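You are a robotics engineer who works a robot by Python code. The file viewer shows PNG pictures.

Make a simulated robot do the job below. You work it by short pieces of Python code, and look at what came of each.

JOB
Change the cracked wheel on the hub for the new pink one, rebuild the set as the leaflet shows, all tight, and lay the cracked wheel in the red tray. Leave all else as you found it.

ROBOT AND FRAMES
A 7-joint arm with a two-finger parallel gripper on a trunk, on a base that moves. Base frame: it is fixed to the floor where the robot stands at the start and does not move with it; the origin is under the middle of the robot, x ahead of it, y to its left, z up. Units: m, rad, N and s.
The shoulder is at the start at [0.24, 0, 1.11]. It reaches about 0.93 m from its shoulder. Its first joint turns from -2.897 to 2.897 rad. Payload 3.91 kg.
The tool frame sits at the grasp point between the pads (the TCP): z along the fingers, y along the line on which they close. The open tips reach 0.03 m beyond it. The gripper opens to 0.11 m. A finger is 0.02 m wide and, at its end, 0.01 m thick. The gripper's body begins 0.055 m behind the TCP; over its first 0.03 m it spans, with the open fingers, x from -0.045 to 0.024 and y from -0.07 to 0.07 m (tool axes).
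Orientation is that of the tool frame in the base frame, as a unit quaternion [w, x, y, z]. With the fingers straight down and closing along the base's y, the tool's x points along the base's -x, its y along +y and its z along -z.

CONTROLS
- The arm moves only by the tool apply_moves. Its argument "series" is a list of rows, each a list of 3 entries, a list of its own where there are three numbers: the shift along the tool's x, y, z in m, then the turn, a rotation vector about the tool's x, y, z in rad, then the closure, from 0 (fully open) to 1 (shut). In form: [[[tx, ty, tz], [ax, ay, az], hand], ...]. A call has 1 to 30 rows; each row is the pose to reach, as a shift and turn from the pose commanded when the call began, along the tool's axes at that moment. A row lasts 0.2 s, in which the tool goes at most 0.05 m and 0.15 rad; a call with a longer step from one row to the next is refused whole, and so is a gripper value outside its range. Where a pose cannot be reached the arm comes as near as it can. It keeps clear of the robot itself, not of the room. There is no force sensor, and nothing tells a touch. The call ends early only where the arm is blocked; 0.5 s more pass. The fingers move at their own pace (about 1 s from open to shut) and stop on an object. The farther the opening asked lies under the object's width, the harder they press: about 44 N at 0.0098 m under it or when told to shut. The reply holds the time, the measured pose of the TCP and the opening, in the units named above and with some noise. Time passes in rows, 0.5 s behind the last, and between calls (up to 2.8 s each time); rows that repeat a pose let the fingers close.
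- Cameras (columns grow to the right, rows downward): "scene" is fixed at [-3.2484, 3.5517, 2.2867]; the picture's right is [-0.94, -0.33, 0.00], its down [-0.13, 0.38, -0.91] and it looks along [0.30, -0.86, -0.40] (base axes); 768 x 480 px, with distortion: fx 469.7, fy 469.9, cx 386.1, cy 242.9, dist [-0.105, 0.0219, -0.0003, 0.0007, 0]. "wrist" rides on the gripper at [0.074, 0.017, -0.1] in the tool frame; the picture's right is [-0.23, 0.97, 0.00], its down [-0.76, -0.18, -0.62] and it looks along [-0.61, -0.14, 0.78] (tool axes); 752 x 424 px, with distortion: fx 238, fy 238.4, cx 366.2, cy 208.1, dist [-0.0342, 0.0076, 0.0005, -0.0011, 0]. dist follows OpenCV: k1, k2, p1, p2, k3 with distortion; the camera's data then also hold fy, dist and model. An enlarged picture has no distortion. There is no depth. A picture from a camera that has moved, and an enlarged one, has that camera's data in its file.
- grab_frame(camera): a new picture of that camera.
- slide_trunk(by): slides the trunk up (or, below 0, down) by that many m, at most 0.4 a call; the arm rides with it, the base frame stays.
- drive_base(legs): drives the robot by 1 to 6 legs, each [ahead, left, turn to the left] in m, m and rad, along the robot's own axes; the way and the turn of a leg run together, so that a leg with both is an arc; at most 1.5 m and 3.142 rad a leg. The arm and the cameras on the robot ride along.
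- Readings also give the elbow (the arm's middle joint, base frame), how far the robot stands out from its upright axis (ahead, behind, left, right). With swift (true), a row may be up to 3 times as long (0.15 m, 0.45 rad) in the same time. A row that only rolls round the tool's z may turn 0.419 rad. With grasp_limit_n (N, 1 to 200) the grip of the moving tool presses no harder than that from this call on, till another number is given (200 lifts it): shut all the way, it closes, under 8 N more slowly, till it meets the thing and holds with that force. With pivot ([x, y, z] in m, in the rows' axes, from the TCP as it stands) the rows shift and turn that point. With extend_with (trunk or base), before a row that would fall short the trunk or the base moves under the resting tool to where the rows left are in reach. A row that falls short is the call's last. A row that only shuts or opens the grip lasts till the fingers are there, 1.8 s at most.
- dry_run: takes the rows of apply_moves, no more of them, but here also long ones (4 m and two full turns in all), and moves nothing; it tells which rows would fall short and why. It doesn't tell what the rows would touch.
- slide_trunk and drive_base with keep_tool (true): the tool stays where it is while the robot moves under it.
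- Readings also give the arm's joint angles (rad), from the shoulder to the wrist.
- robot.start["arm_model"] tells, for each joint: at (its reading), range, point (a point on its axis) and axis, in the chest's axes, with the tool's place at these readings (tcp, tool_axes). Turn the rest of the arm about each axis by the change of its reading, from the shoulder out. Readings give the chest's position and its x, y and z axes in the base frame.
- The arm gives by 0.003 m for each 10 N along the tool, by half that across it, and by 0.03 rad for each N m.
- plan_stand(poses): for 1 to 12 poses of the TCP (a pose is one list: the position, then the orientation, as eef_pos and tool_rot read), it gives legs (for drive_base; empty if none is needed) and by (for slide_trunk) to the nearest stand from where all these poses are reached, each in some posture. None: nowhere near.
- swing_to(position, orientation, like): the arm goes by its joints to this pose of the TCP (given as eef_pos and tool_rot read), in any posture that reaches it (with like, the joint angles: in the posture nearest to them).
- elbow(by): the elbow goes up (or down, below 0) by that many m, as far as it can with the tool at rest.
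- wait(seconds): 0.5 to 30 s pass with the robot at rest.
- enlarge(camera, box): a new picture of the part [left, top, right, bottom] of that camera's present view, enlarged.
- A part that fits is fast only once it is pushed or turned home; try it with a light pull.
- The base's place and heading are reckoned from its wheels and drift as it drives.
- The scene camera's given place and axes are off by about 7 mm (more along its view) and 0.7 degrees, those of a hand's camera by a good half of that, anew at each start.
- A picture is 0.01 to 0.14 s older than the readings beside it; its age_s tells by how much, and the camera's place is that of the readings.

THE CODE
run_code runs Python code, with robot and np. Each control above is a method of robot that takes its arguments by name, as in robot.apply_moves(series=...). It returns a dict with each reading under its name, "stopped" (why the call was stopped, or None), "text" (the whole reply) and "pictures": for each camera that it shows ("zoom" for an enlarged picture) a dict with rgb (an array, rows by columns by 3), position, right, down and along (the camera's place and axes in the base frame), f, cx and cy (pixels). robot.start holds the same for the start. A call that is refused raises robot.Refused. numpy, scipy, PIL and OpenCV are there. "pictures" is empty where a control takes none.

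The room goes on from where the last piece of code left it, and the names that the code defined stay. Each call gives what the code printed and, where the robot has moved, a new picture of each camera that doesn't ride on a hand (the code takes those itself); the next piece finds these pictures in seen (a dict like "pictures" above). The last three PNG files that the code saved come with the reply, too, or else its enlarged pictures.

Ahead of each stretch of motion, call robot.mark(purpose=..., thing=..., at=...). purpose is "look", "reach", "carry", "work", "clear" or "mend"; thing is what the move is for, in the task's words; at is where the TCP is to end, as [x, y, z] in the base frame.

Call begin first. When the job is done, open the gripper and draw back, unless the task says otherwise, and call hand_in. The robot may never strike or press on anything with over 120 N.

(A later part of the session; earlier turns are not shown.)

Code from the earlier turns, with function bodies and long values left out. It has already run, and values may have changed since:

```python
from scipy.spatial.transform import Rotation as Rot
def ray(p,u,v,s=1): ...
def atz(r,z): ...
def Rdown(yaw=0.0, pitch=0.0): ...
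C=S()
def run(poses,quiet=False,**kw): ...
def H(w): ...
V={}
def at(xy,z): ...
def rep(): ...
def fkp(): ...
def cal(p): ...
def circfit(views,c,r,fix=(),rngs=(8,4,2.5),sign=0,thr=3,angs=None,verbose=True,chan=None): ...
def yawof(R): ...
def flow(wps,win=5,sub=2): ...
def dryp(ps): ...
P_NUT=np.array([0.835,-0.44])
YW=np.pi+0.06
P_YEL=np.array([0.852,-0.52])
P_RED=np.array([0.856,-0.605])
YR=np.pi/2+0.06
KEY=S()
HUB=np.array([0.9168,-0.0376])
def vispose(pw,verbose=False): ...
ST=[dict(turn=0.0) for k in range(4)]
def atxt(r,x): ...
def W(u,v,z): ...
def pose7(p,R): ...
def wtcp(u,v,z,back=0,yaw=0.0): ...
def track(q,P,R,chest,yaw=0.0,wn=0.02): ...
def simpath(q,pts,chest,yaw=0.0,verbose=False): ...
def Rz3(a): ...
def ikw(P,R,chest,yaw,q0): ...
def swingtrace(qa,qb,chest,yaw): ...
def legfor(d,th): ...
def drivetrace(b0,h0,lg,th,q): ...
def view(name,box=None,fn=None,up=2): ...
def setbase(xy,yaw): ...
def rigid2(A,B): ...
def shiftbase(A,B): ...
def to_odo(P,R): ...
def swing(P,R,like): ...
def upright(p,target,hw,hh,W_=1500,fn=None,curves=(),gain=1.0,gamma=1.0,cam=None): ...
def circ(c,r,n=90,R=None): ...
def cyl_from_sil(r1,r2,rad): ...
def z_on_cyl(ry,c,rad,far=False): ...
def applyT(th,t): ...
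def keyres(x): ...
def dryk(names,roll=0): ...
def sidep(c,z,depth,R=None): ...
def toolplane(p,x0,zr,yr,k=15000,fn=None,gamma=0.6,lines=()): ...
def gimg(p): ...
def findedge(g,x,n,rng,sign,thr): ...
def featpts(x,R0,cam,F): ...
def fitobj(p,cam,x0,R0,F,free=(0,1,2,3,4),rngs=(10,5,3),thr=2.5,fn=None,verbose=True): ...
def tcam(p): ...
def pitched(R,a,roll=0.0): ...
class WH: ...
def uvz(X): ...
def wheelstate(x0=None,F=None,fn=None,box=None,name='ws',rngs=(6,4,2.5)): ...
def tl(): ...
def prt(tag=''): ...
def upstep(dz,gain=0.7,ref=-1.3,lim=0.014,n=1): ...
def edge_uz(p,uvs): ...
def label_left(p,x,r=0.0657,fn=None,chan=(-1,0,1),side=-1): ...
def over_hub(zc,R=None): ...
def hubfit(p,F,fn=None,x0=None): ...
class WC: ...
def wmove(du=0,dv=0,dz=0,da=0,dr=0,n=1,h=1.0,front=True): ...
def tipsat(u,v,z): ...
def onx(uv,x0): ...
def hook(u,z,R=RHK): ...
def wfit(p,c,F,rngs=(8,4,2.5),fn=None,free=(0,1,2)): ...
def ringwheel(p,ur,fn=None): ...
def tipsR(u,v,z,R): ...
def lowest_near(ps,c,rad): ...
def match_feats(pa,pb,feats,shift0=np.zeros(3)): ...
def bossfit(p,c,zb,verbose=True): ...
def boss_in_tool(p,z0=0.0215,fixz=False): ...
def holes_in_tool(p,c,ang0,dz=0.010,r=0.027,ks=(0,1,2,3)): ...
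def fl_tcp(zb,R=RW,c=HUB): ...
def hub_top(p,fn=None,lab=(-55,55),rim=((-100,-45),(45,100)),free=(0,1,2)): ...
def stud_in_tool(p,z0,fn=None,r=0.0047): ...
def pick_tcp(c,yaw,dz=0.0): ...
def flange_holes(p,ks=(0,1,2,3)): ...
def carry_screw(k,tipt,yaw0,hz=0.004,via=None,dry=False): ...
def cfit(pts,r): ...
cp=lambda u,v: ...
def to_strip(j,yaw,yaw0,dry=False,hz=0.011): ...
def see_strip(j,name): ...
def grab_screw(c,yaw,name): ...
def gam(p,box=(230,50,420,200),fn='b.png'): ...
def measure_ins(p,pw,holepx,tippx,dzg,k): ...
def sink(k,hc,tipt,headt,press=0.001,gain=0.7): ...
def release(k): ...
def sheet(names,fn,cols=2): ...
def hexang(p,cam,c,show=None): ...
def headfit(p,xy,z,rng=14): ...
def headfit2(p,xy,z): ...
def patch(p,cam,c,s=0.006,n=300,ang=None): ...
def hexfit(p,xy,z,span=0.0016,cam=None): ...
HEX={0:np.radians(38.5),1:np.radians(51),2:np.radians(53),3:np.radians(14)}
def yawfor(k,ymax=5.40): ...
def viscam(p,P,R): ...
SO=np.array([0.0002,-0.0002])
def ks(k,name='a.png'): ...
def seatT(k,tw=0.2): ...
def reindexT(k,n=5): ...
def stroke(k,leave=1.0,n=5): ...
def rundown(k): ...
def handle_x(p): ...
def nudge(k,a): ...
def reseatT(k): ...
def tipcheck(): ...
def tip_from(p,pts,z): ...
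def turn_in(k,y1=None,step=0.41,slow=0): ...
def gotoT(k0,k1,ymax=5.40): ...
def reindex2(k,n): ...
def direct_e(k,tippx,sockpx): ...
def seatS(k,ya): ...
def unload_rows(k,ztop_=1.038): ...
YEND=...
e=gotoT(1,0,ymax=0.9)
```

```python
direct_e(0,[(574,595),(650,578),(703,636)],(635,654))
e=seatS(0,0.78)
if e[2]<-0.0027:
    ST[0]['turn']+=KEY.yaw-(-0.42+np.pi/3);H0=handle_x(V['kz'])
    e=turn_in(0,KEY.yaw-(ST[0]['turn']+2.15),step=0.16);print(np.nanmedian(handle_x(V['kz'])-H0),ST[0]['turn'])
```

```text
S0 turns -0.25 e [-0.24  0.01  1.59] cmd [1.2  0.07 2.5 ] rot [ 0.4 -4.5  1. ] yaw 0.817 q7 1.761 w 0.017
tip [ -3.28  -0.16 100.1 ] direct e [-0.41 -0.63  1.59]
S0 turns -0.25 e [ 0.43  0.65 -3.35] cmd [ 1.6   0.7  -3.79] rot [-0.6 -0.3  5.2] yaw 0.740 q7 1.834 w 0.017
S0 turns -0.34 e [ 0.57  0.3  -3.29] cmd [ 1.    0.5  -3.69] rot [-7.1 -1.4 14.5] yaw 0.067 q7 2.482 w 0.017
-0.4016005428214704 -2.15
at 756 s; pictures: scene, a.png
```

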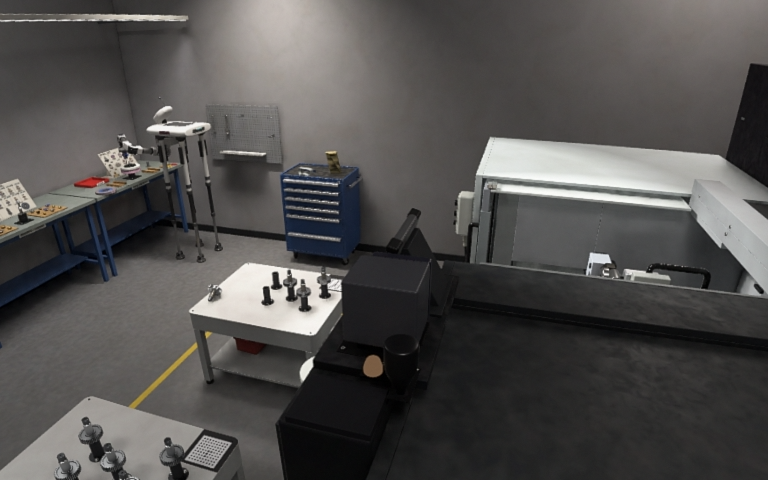

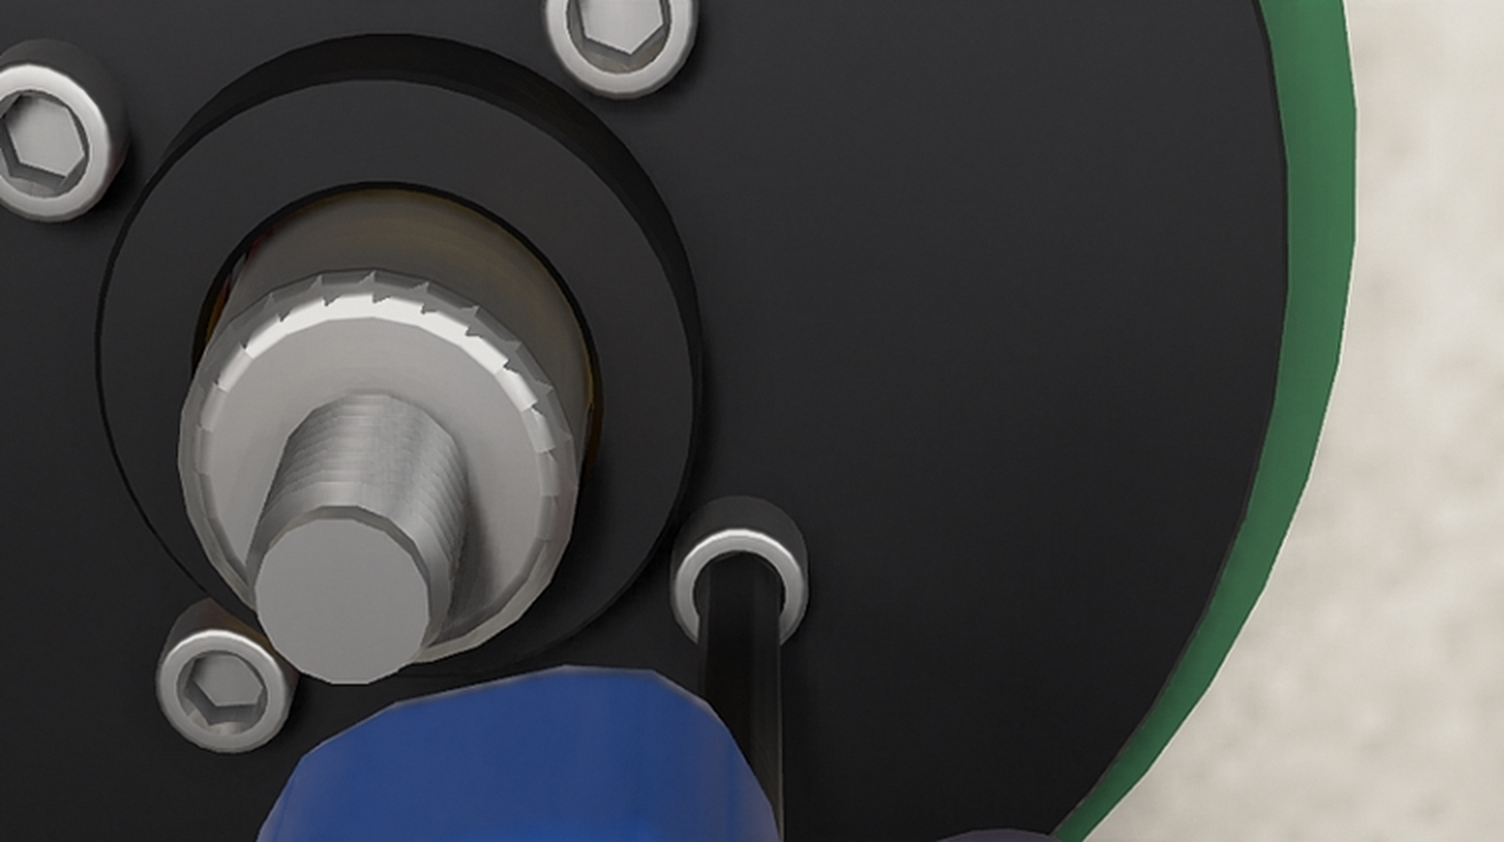

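```python
ps,tip,y0=unload_rows(0,1.040)
ax=KEY.tip-np.array([0,0,-0.012]);ax/=np.linalg.norm(ax)
R0=Rdown(YR);RK=Rot.from_rotvec(np.cross(R0@ax,[0,0,-1.])).as_matrix()@R0
TUBE=np.array([1.1034,-0.4562])
Ph=at(TUBE,0.9334+0.006)-RK@KEY.tip
robot.mark(purpose="carry",thing="hex key",at=(Ph-[0,0,0.054]).tolist())
sp,sR=C.p,C.R;C.p,C.R=ps[-1][0],ps[-1][1]
ps+=flow([(np.array([0.955,-0.06,1.152]),Rdown(y0+0.15),None,0.035),(np.array([0.985,-0.27,1.15]),Rdown(1.0),None,0.047),(np.array([1.07,-0.41,1.10]),Rdown(1.5),None,0.045),(Ph+[0,0,0.022],RK,None,0.035),(Ph,None,None,0.01)],win=4)
C.p,C.R=sp,sR
dryp(ps);print([(q[0]+q[1]@KEY.tip).round(3).tolist() for q in ps])
run(ps);rep();p=view('k9z',[330,105,410,150],'a.png')
```

```text
every row is in reach
[[0.936, -0.017, 1.022], [0.936, -0.017, 1.025], [0.936, -0.017, 1.03], [0.936, -0.017, 1.04], [0.938, -0.021, 1.041], [0.947, -0.038, 1.046], [0.959, -0.071, 1.051], [0.965, -0.111, 1.051], [0.971, -0.153, 1.051], [0.977, -0.194, 1.051], [0.983, -0.236, 1.05], [0.994, -0.275, 1.045], [1.013, -0.311, 1.034], [1.034, -0.346, 1.022], [1.055, -0.381, 1.009], [1.074, -0.412, 0.994], [1.091, -0.438, 0.976], [1.101, -0.453, 0.961], [1.103, -0.456, 0.95], [1.103, -0.456, 0.943], [1.103, -0.456, 0.939]]
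t 761.1 cmd [ 1.1034 -0.4566  1.0396] dp mm [-3.3 -3.4  0. ] dr [ 0.002  0.001 -0.006] w 0.017 q [-0.194, 1.805, 1.646, 1.262, 1.312, 1.548, 0.464] cz 1.1556
FK [ 1.1037 -0.4553  1.0406] err mm [0.32 1.24 1.02] rot mrad [ 2.3 -0.2 -0.4] w 0.017 q [-0.194  1.805  1.646  1.262  1.312  1.548  0.464] [0.441, -0.1934, 1.1556]
at 761 s; pictures: scene, a.png
```

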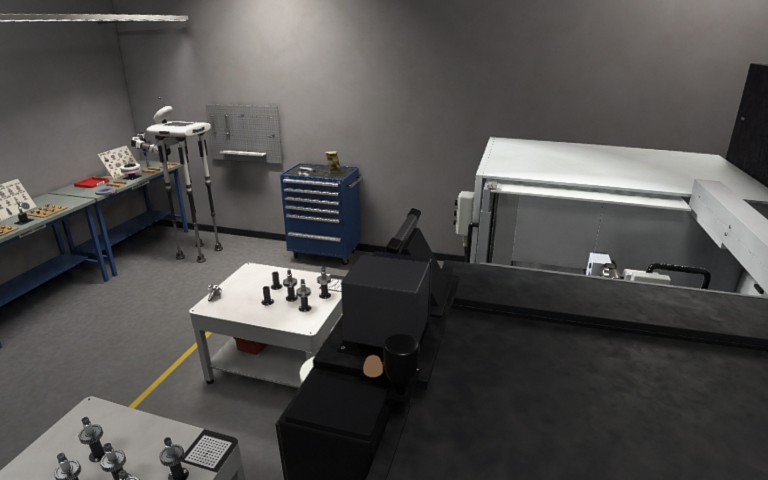

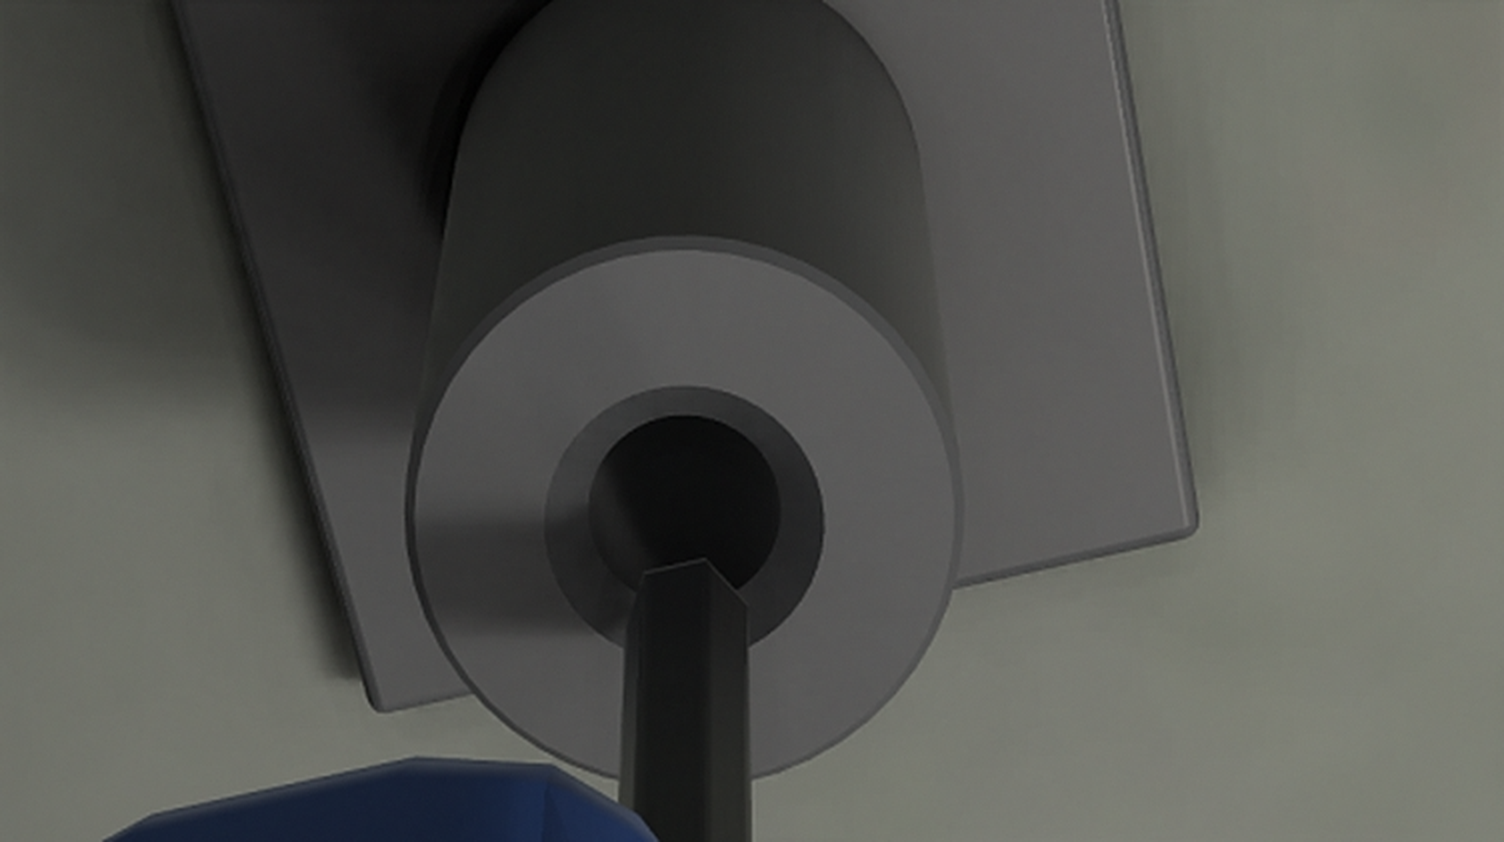

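```python
c=cal(p);P,R=c['tool']
x=circfit([c],atz(ray(c,684,522,2),0.9334),0.0065,fix='z',rngs=(6,3))
KEY.tip=tip_from(p,[(644,572),(705,558),(748,605)],0.1001);e=P+R@KEY.tip-x[:3];print(KEY.tip*1000,e*1000)
assert np.linalg.norm(e[:2])<0.004
P1=C.p-np.r_[e[:2],0]*0.85
zend=0.9858
ps=[(P1-[0,0,0.004],RK,1.0)]
sp=C.p;C.p=ps[0][0];ps+=flow([(at(P1,zend+0.008),None,None,0.016),(at(P1,zend),None,None,0.005)],win=3);C.p=sp
run(ps);rep();view('k10',[222,88,530,262],'a.png');
```

```text
circle [ 1.1037 -0.4564  0.9334  0.0066] n 103 inl 103 med 0.01
[ -3.3781  -0.2061 100.1   ] [0.0652 1.8164 7.0159]
t 762.8 cmd [ 1.1033 -0.4581  0.9858] dp mm [-2.8 -5.4  1. ] dr [ 0.002  0.001 -0.006] w 0.017 q [-0.192, 1.737, 1.696, 1.285, 1.363, 1.477, 0.449] cz 1.1556
FK [ 1.1038 -0.4573  0.987 ] err mm [0.44 0.76 1.18] rot mrad [ 3.8  0.6 -0.8] w 0.017 q [-0.192  1.737  1.696  1.285  1.363  1.477  0.449] [0.4411, -0.1934, 1.1556]
at 763 s; pictures: scene, a.png
```

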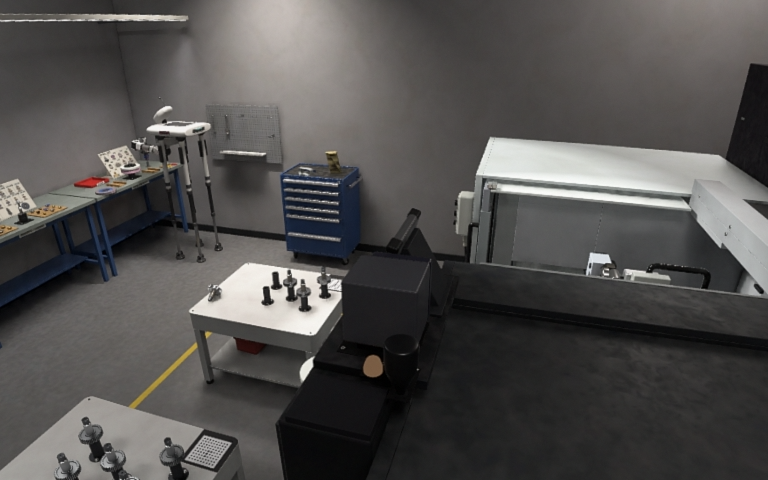

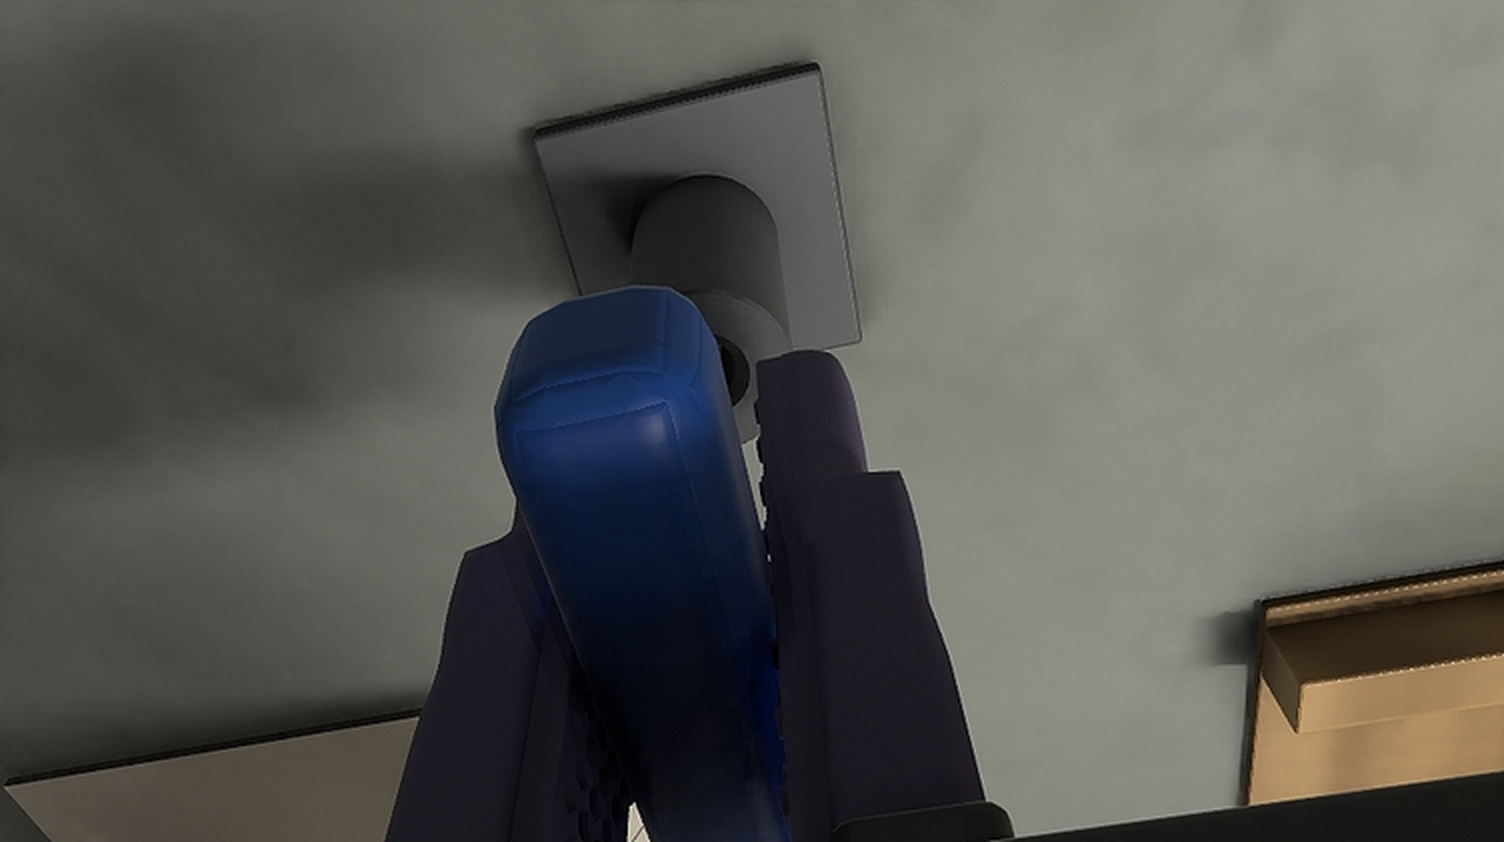

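```python
print(list(V.keys())[:40]);print(P_RED,P_YEL,P_NUT,YW)
p0=C.p.copy()
robot.mark(purpose="clear",thing="hex key",at=(p0+[0,0,0.07]).tolist())
run([(p0-[0,0,0.0012],RK,1.0),(p0-[0,0,0.0012],RK,H(0.042))],quiet=True);rep();view('k11',[222,88,530,262],'c.png')
Pr=at(np.array(P_RED[:2])+[0.0018,0.0005],0.9116)
robot.mark(purpose="reach",thing="red weight",at=Pr.tolist())
ps=flow([(at(p0,1.055),Rdown(YR),None,0.025),(np.array([1.03,-0.50,1.06]),Rdown(YR+0.45),H(0.055),0.045),(Pr+[0,0,0.05],Rdown(YW),H(0.069),0.045),(Pr+[0,0,0.022],None,None,0.016)],win=4)
dryp(ps);print([q[0].round(3).tolist() for q in ps])
run(ps);rep();view('r0',[250,80,500,221],'a.png');view('r0w',None,'b.png');
```

```text
['n1', 'n1z', 'n1s', 'n1r', 'n1k', 'n1t', 'n2z', 'n3z', 'n4z', 'n4', 'n5z', 'n5', 'n6z', 'n7z', 'n8z', 'p1', 'p1z', 'p2z', 'y1', 'y1z', 'y2z', 'y3z', 'y4z', 'y5z', 'r1z', 'r2z', 'r3z', 'r3y', 'r4z', 'r5z', 'k1', 'k1z', 'k1h', 'k2z', 'k3z', 'k4z', 's1', 's1w', 'kw', 'kz']
[ 0.856 -0.605] [ 0.852 -0.52 ] [ 0.835 -0.44 ] 3.201592653589793
FK [ 1.104  -0.457   0.9853] err mm [0.69 1.05 0.66] rot mrad [ 4.5  0.2 -0.6] w 0.0421 q [-0.192  1.735  1.698  1.285  1.365  1.475  0.449] [0.441, -0.1934, 1.1556]
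every row is in reach
[[1.103, -0.458, 0.993], [1.103, -0.458, 1.014], [1.103, -0.458, 1.037], [1.095, -0.463, 1.053], [1.077, -0.473, 1.057], [1.056, -0.485, 1.058], [1.035, -0.497, 1.058], [1.014, -0.51, 1.051], [0.992, -0.523, 1.038], [0.971, -0.536, 1.026], [0.949, -0.549, 1.014], [0.928, -0.562, 1.002], [0.906, -0.575, 0.989], [0.885, -0.588, 0.977], [0.866, -0.6, 0.964], [0.858, -0.604, 0.951], [0.858, -0.604, 0.939], [0.858, -0.604, 0.934]]
t 768.0 cmd [ 0.8578 -0.6045  0.9336] dp mm [-4.5 -4.6 -1. ] dr [ 0.002  0.    -0.   ] w 0.0691 q [0.12, 1.874, 1.887, 1.735, 1.306, 1.223, -1.812] cz 1.1556
FK [ 0.8583 -0.605   0.9334] err mm [ 0.47 -0.53 -0.25] rot mrad [ 0.9 -0.2  4.5] w 0.0691 q [ 0.12   1.874  1.887  1.735  1.306  1.223 -1.812] [0.441, -0.1934, 1.1556]
at 768 s; pictures: scene, c.png, a.png, b.png
```

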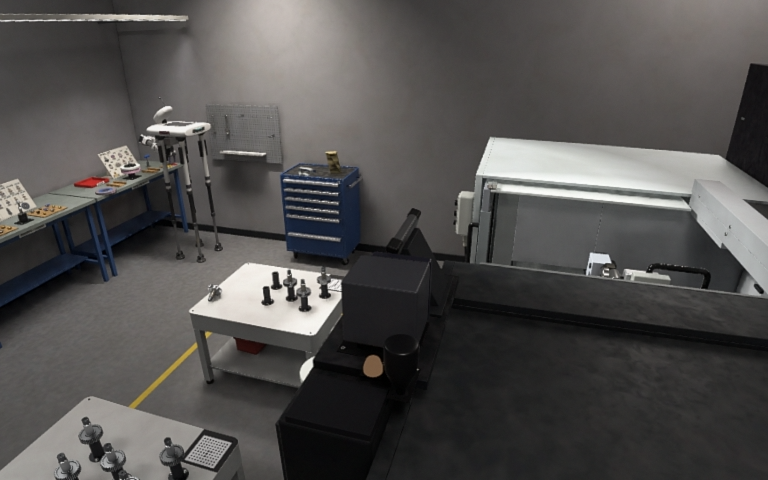

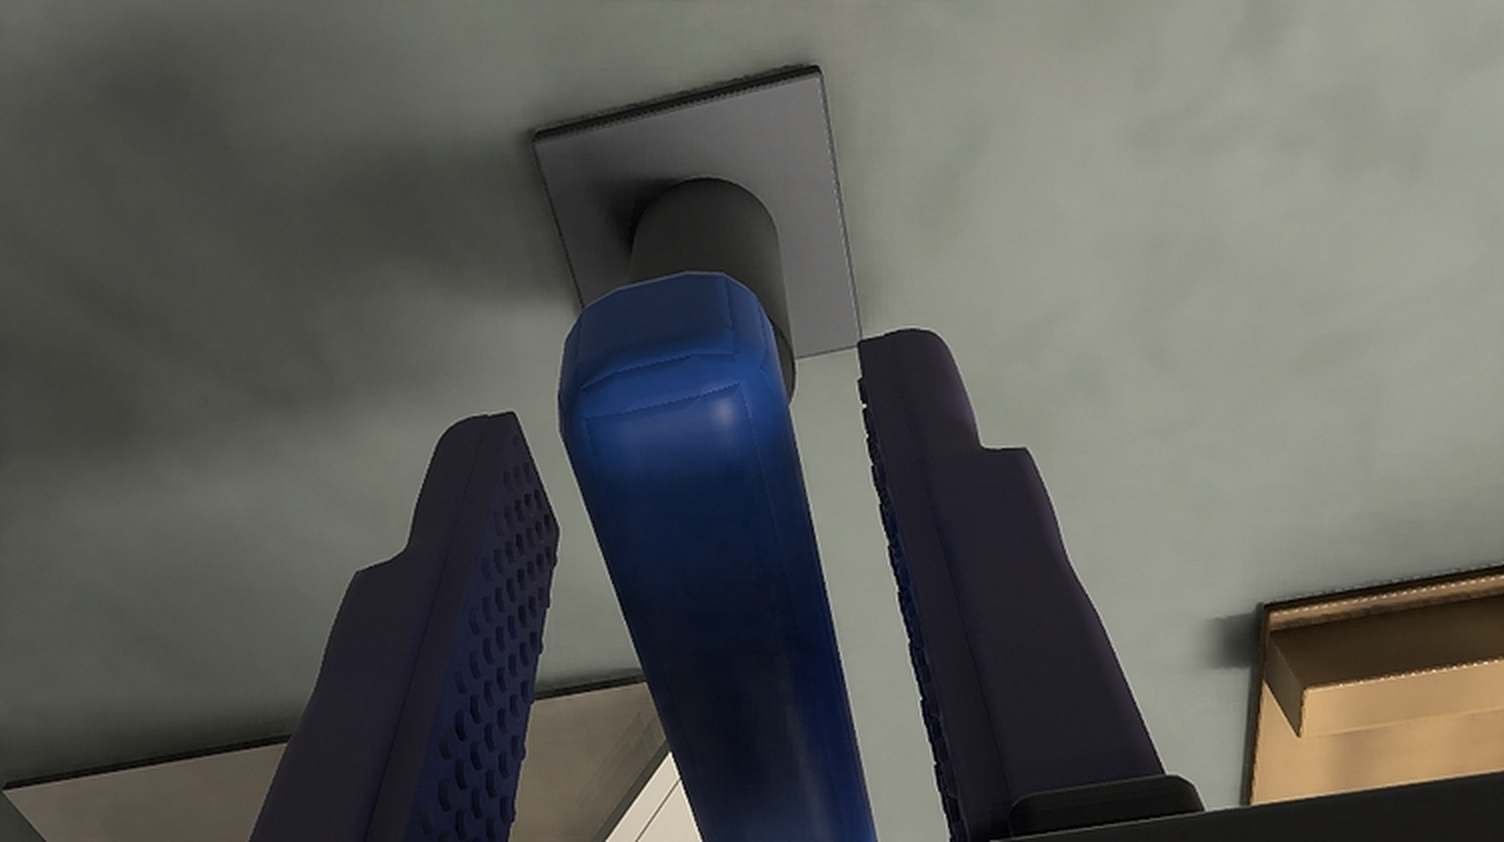

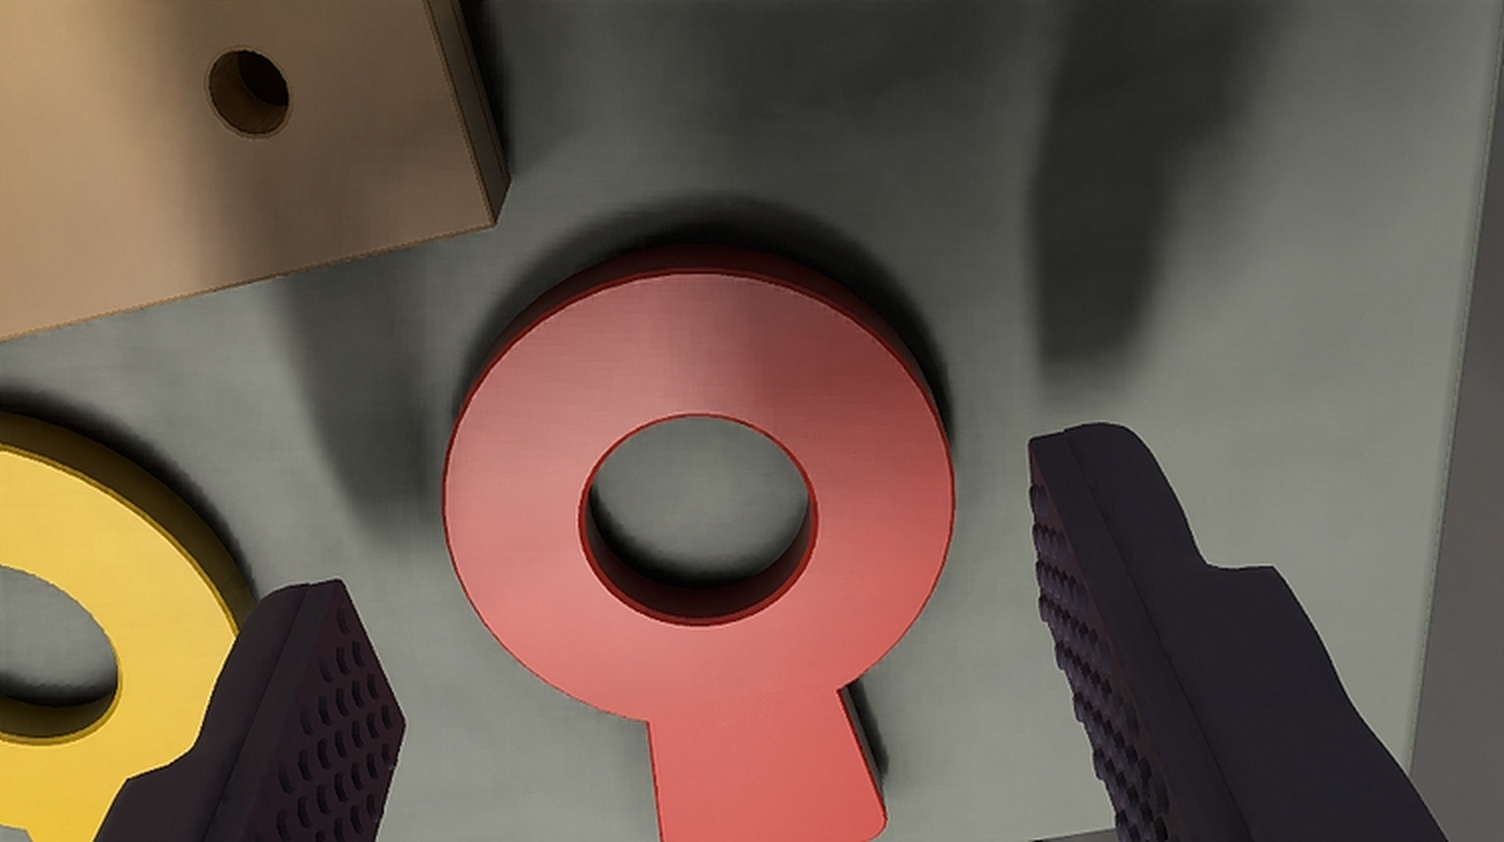

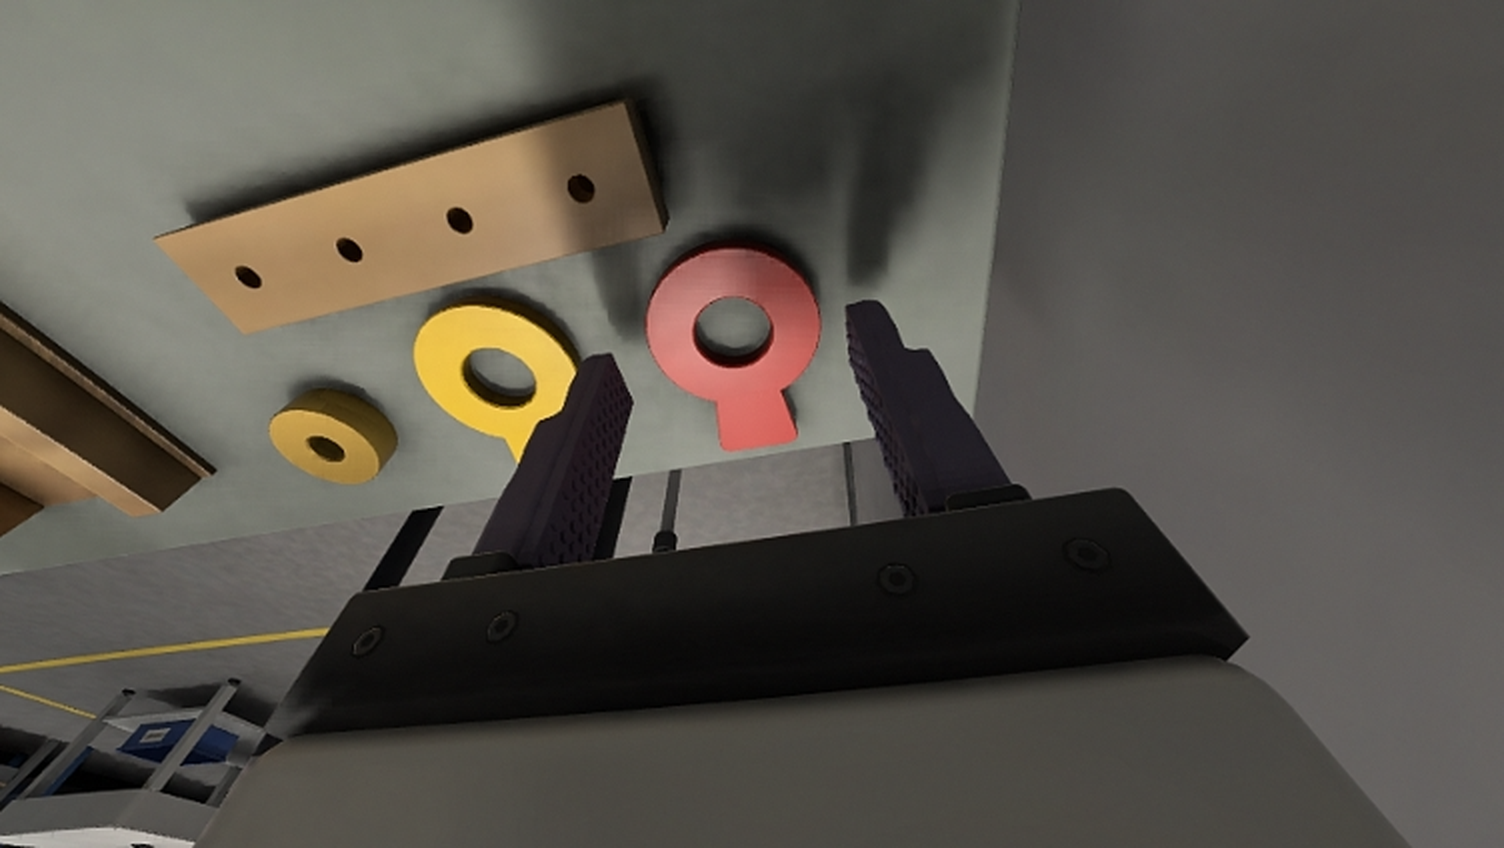

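```python
p=V['r0'];c=cal(p);ZW=0.8875
xb=circfit([c],atz(ray(c,698,520,2),ZW),0.0135,fix='z',rngs=(8,4,2))
xo=circfit([c],xb[:3],0.0285,fix='z',rngs=(8,4,2))
t=[atz(ray(c,*q,2),ZW) for q in [(648,720),(838,690),(661,840),(886,815)]]
print([np.degrees(np.arctan2(*(0.5*(t[i]+t[i+1])-xb[:3])[[1,0]])) for i in (0,)],np.degrees(np.arctan2(*(t[2]-t[0])[[1,0]])),np.degrees(np.arctan2(*(t[3]-t[1])[[1,0]])))
for n in ['y1z','y2z','y3z','r1z','r2z','r3z','r4z','r5z']: print(n,V[n]['cmd'][0],round(yawof(V[n]['cmd'][1]),3),V[n]['r']['gripper_width'])
sheet(['y1z','y2z','y3z','r1z','r2z','r3z'],'a.png')
```

```text
circle [ 0.857  -0.6052  0.8875  0.0135] n 120 inl 120 med 0.019
circle [ 0.857  -0.6052  0.8875  0.0284] n 104 inl 104 med 0.027
[np.float64(-176.77105366339157)] 174.5659571969915 -168.52711203793314
y1z [ 0.9168 -0.0376  1.115 ] -3.082 0.0734
y2z [ 0.9167 -0.0377  1.0708] -3.082 0.0567
y3z [ 0.9167 -0.0377  1.108 ] -3.082 0.0567
r1z [ 0.9167 -0.0377  1.0628] 1.631 0.0687
r2z [ 0.9167 -0.0377  1.0624] 1.631 0.0568
r3z [ 0.9167 -0.0377  1.108 ] 1.631 0.0568
r4z [ 0.856  -0.605   0.9116] -3.082 0.0568
r5z [ 0.856  -0.605   0.9116] -3.082 0.0689
at 768 s; pictures: a.png
```

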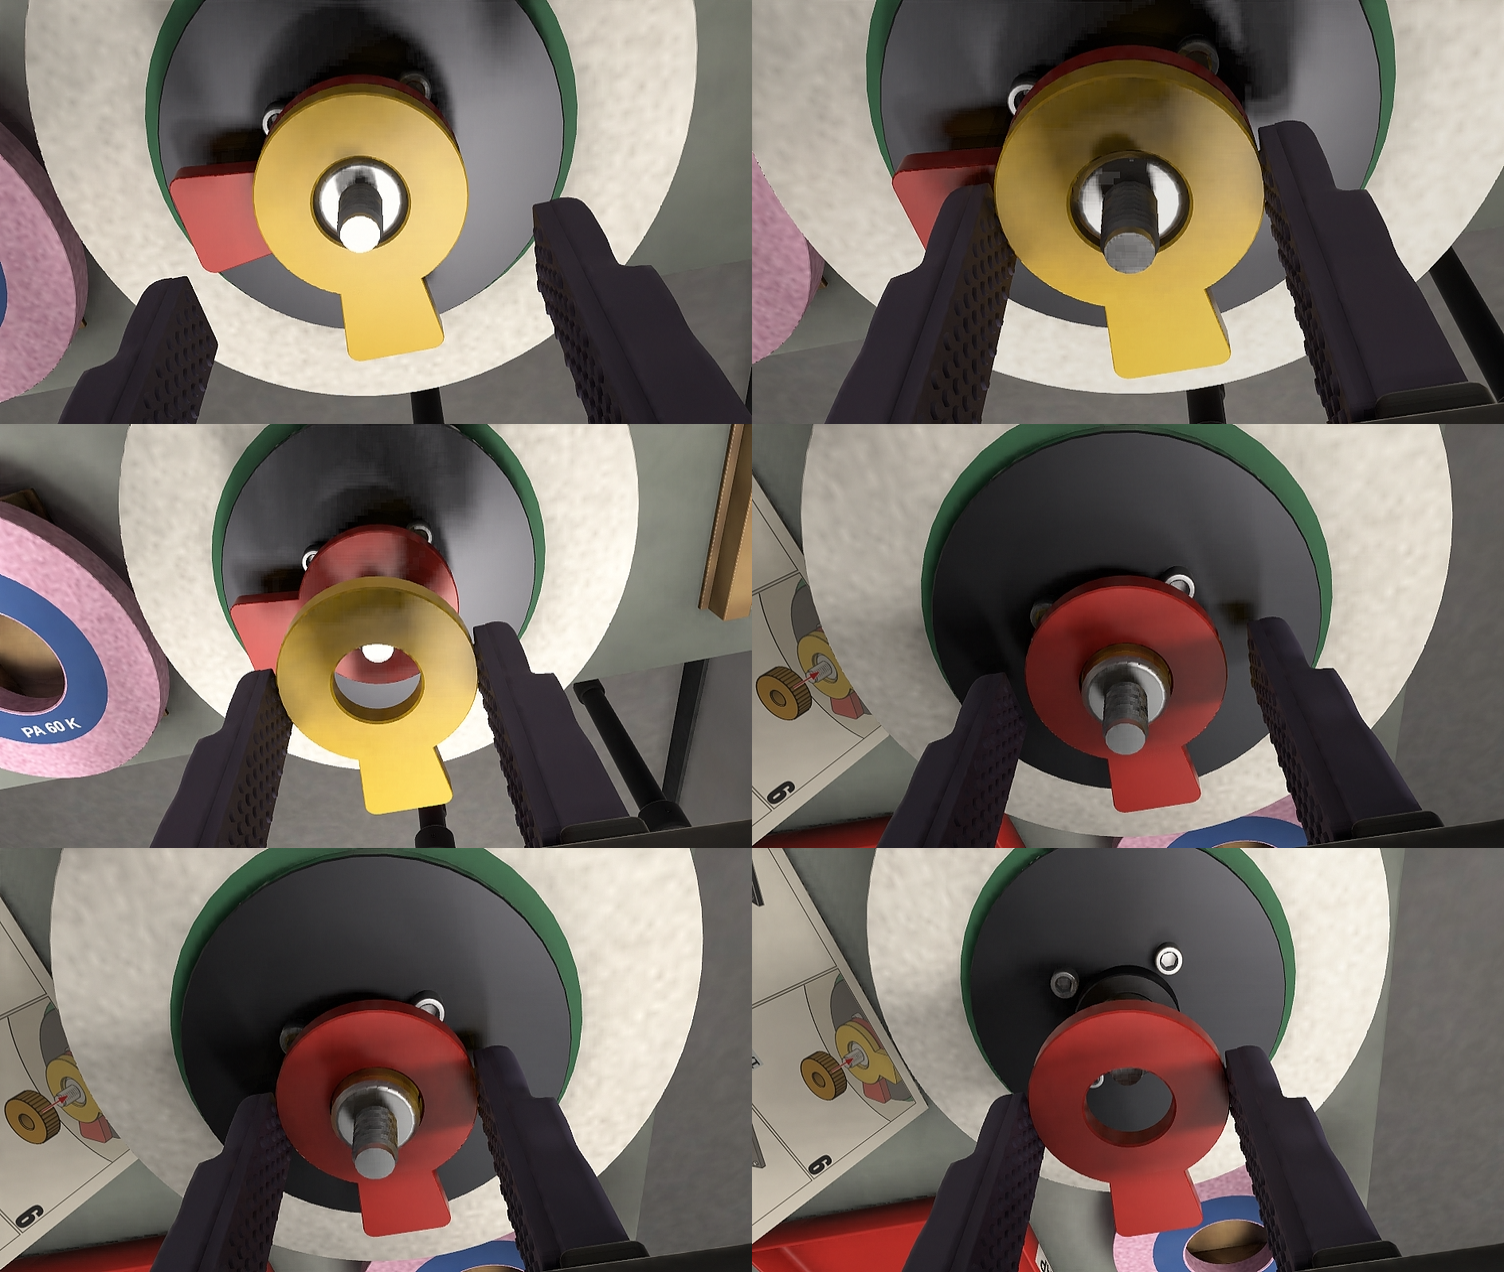

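```python
def grab(Pg,name):
    f,_=fkp();Pg=Pg.copy();Pg[:2]+=0.5*(C.p-f)[:2]
    run([(np.r_[Pg[:2],0.55*C.p[2]+0.45*Pg[2]],C.R,C.h),(Pg+[0,0,0.003],C.R,C.h),(Pg,C.R,C.h),(Pg,C.R,1.0)],quiet=True);rep()
    return view(name,[280,100,470,207],'c.png')
def ring_in_tool(p,z,r=0.0135):
    cam=tcam(p);cam.pop('g',None)
    return circfit([cam],np.array([0,0,z]),r,fix='zr',rngs=(16,8,3))[:3]
p=grab(np.array([0.8575,-0.6052,0.9118]),'r1')
zt=fkp()[0][2]-ZW;RT=ring_in_tool(p,zt);print(RT*1000)
assert 0.055<C.r['gripper_width']<0.058 and np.linalg.norm(RT[:2])<0.002
HUBF=np.array([0.9173,-0.0374])
def carry_ring(yaw,zhov,thing,zend):
    R=Rdown(yaw);P=at(HUBF+[0.0006,0],zhov)-R@np.r_[RT[:2],0];p0=C.p.copy();d=yaw-YW
    robot.mark(purpose="carry",thing=thing,at=at(P,zend).tolist())
    ps=flow([(p0+[0,0,0.04],None,None,0.02),(np.array([0.885,-0.22,1.115]),Rdown(YW+0.8*d),None,0.047),(at(P,1.125),R,None,0.04),(P+[0,0,0.008],None,None,0.014),(P,None,None,0.006)],win=4)
    print([q[0].round(3).tolist() for q in ps]);run(ps);rep()
carry_ring(YR,1.0815,"red weight",1.0637)
view('r2',[280,100,470,207],'a.png');view('r2w',[220,40,520,209]);
```

```text
FK [ 0.8575 -0.6056  0.9123] err mm [ 0.27 -0.7   0.47] rot mrad [ 1.4 -0.1  3.9] w 0.0568 q [ 0.133  1.845  1.918  1.73   1.337  1.197 -1.822] [0.441, -0.1934, 1.1556]
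circle [-0.001  -0.      0.0248  0.0135] n 119 inl 119 med 0.018
[-1.0477 -0.0299 24.7681]
[[0.857, -0.605, 0.919], [0.857, -0.605, 0.937], [0.858, -0.589, 0.956], [0.861, -0.551, 0.974], [0.864, -0.509, 0.993], [0.867, -0.466, 1.011], [0.87, -0.423, 1.029], [0.873, -0.38, 1.047], [0.877, -0.338, 1.065], [0.88, -0.295, 1.083], [0.883, -0.252, 1.101], [0.887, -0.212, 1.113], [0.893, -0.175, 1.118], [0.9, -0.138, 1.12], [0.906, -0.102, 1.122], [0.913, -0.066, 1.124], [0.917, -0.043, 1.12], [0.918, -0.038, 1.11], [0.918, -0.038, 1.098], [0.918, -0.038, 1.089], [0.918, -0.038, 1.084], [0.918, -0.038, 1.082]]
t 774.9 cmd [ 0.9179 -0.0384  1.0815] dp mm [-1.5 -2.9 -0.1] dr [-0.001  0.001 -0.003] w 0.0568 q [-1.452, 1.768, 1.321, 2.077, 1.272, 1.688, 0.85] cz 1.1551
FK [ 0.9175 -0.0377  1.0815] err mm [-0.43  0.71  0.03] rot mrad [-2.9  2.2  5. ] w 0.0568 q [-1.452  1.768  1.321  2.077  1.272  1.688  0.85 ] [0.4411, -0.1934, 1.1551]
at 775 s; pictures: scene, c.png, a.png
```

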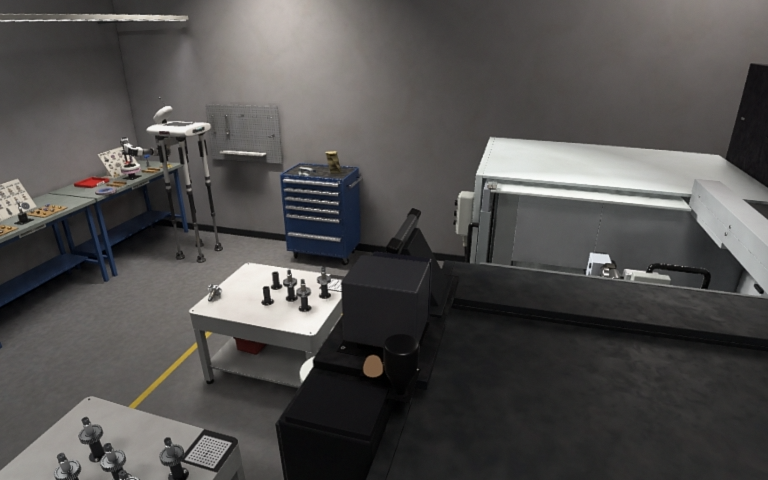

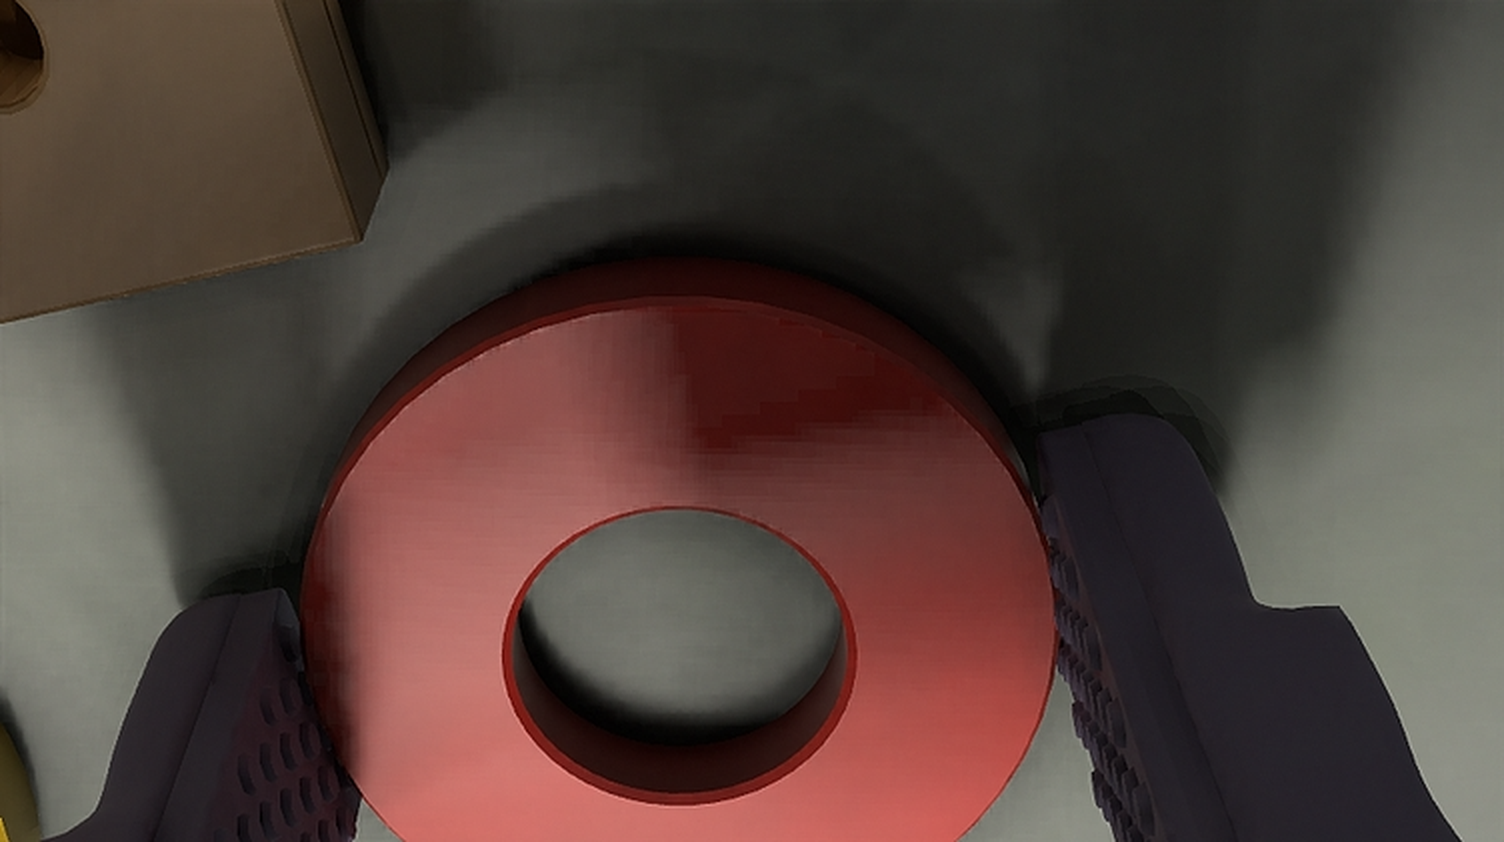

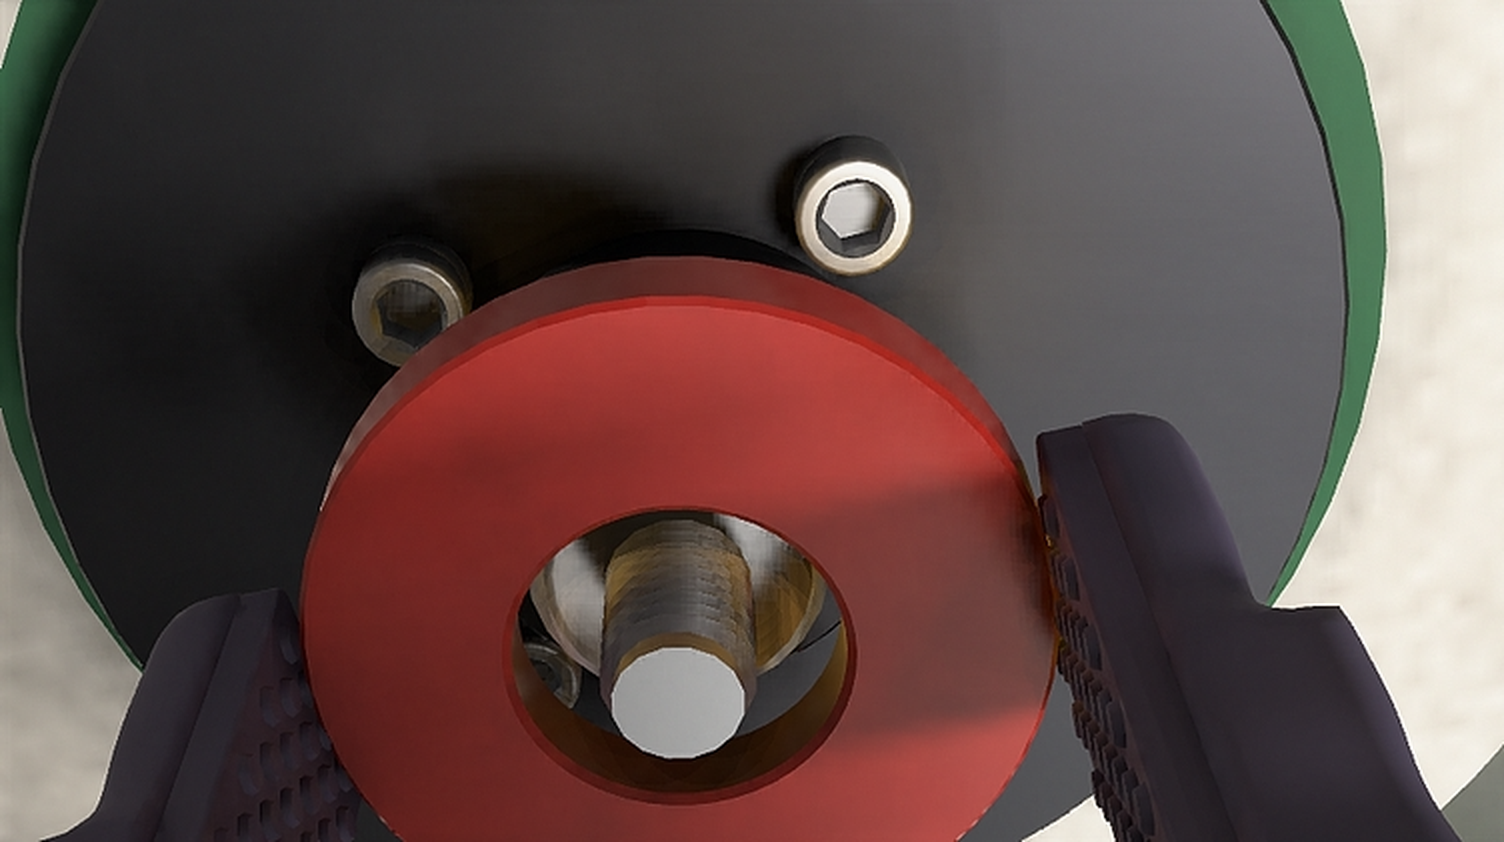

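```python
def ring_err(p,pw,zt):
    c=cal(p);P,R=c['tool'];rt=ring_in_tool(p,zt)
    st=circfit([c],at(HUBF,1.0636),0.0053,fix='zr',rngs=(12,6,3))[:3]
    Pv,Rv,d=vispose(pw);print('label corr',(d*1000).round(2))
    b=P+R@(rt+[0,0,0.008]);e=b-at(st,1.0449);e2=Pv+Rv@(rt+[0,0,0.008])-at(HUB[:2]+SO,1.044)
    print('ring',(rt*1000).round(2),'e stud',(e*1000).round(2),'e label',(e2*1000).round(2));return rt,e,e2
rt,e,e2=ring_err(V['r2'],V['r2w'],zt)
def slide_ring(rt,e,depth,press=0.0008):
    b=C.p+C.R@rt;xy=b[:2]-e[:2];z0=b[2]-e[2];R0=C.R;ps=[]
    seq=[(0.0015,0),(-0.0005,0.03),(-0.003,-0.03),(-0.006,0.02)] if depth>0.008 else [(0.0015,0),(-0.0005,0.03),(-0.0025,-0.03)]
    seq+=[(-depth+0.003,-0.01)] if depth>0.010 else []
    seq+=[(-depth-press,0.0)]
    for dz,a in seq:
        R=Rot.from_rotvec([0,0,a]).as_matrix()@R0;ps.append((at(xy,z0+dz)-R@rt,R,1.0))
    run(ps,quiet=True);rep()
em=0.6*e+0.4*e2
assert np.linalg.norm(em[:2])<0.002
slide_ring(rt,em,0.0138)
p=view('r3',[280,100,470,207],'a.png');pw=view('r3w',[220,40,520,209],'b.png');ring_err(p,pw,zt);
```

```text
circle [-0.0011 -0.      0.0248  0.0135] n 109 inl 109 med 0.066
circle [ 0.9173 -0.0372  1.0636  0.0053] n 52 inl 52 med 0.083
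label corr [-0.4  -0.32  0.21]
ring [-1.11 -0.02 24.77] e stud [0.04 0.51 3.86] e label [-0.03  0.76  4.97]
FK [ 0.9178 -0.0381  1.0629] err mm [-0.11  0.98  0.3 ] rot mrad [-2.2  3.8  4.4] w 0.0568 q [-1.452  1.747  1.358  2.094  1.307  1.665  0.845] [0.441, -0.1934, 1.1551]
circle [-0.0013  0.0001  0.0248  0.0135] n 82 inl 81 med 0.148
circle [ 0.9175 -0.0369  1.0636  0.0053] n 30 inl 30 med 0.025
label corr [-0.41 -0.76  0.08]
ring [-1.29  0.12 24.77] e stud [ -0.03   0.06 -14.77] e label [  0.08   0.17 -13.8 ]
at 777 s; pictures: scene, a.png, b.png
```

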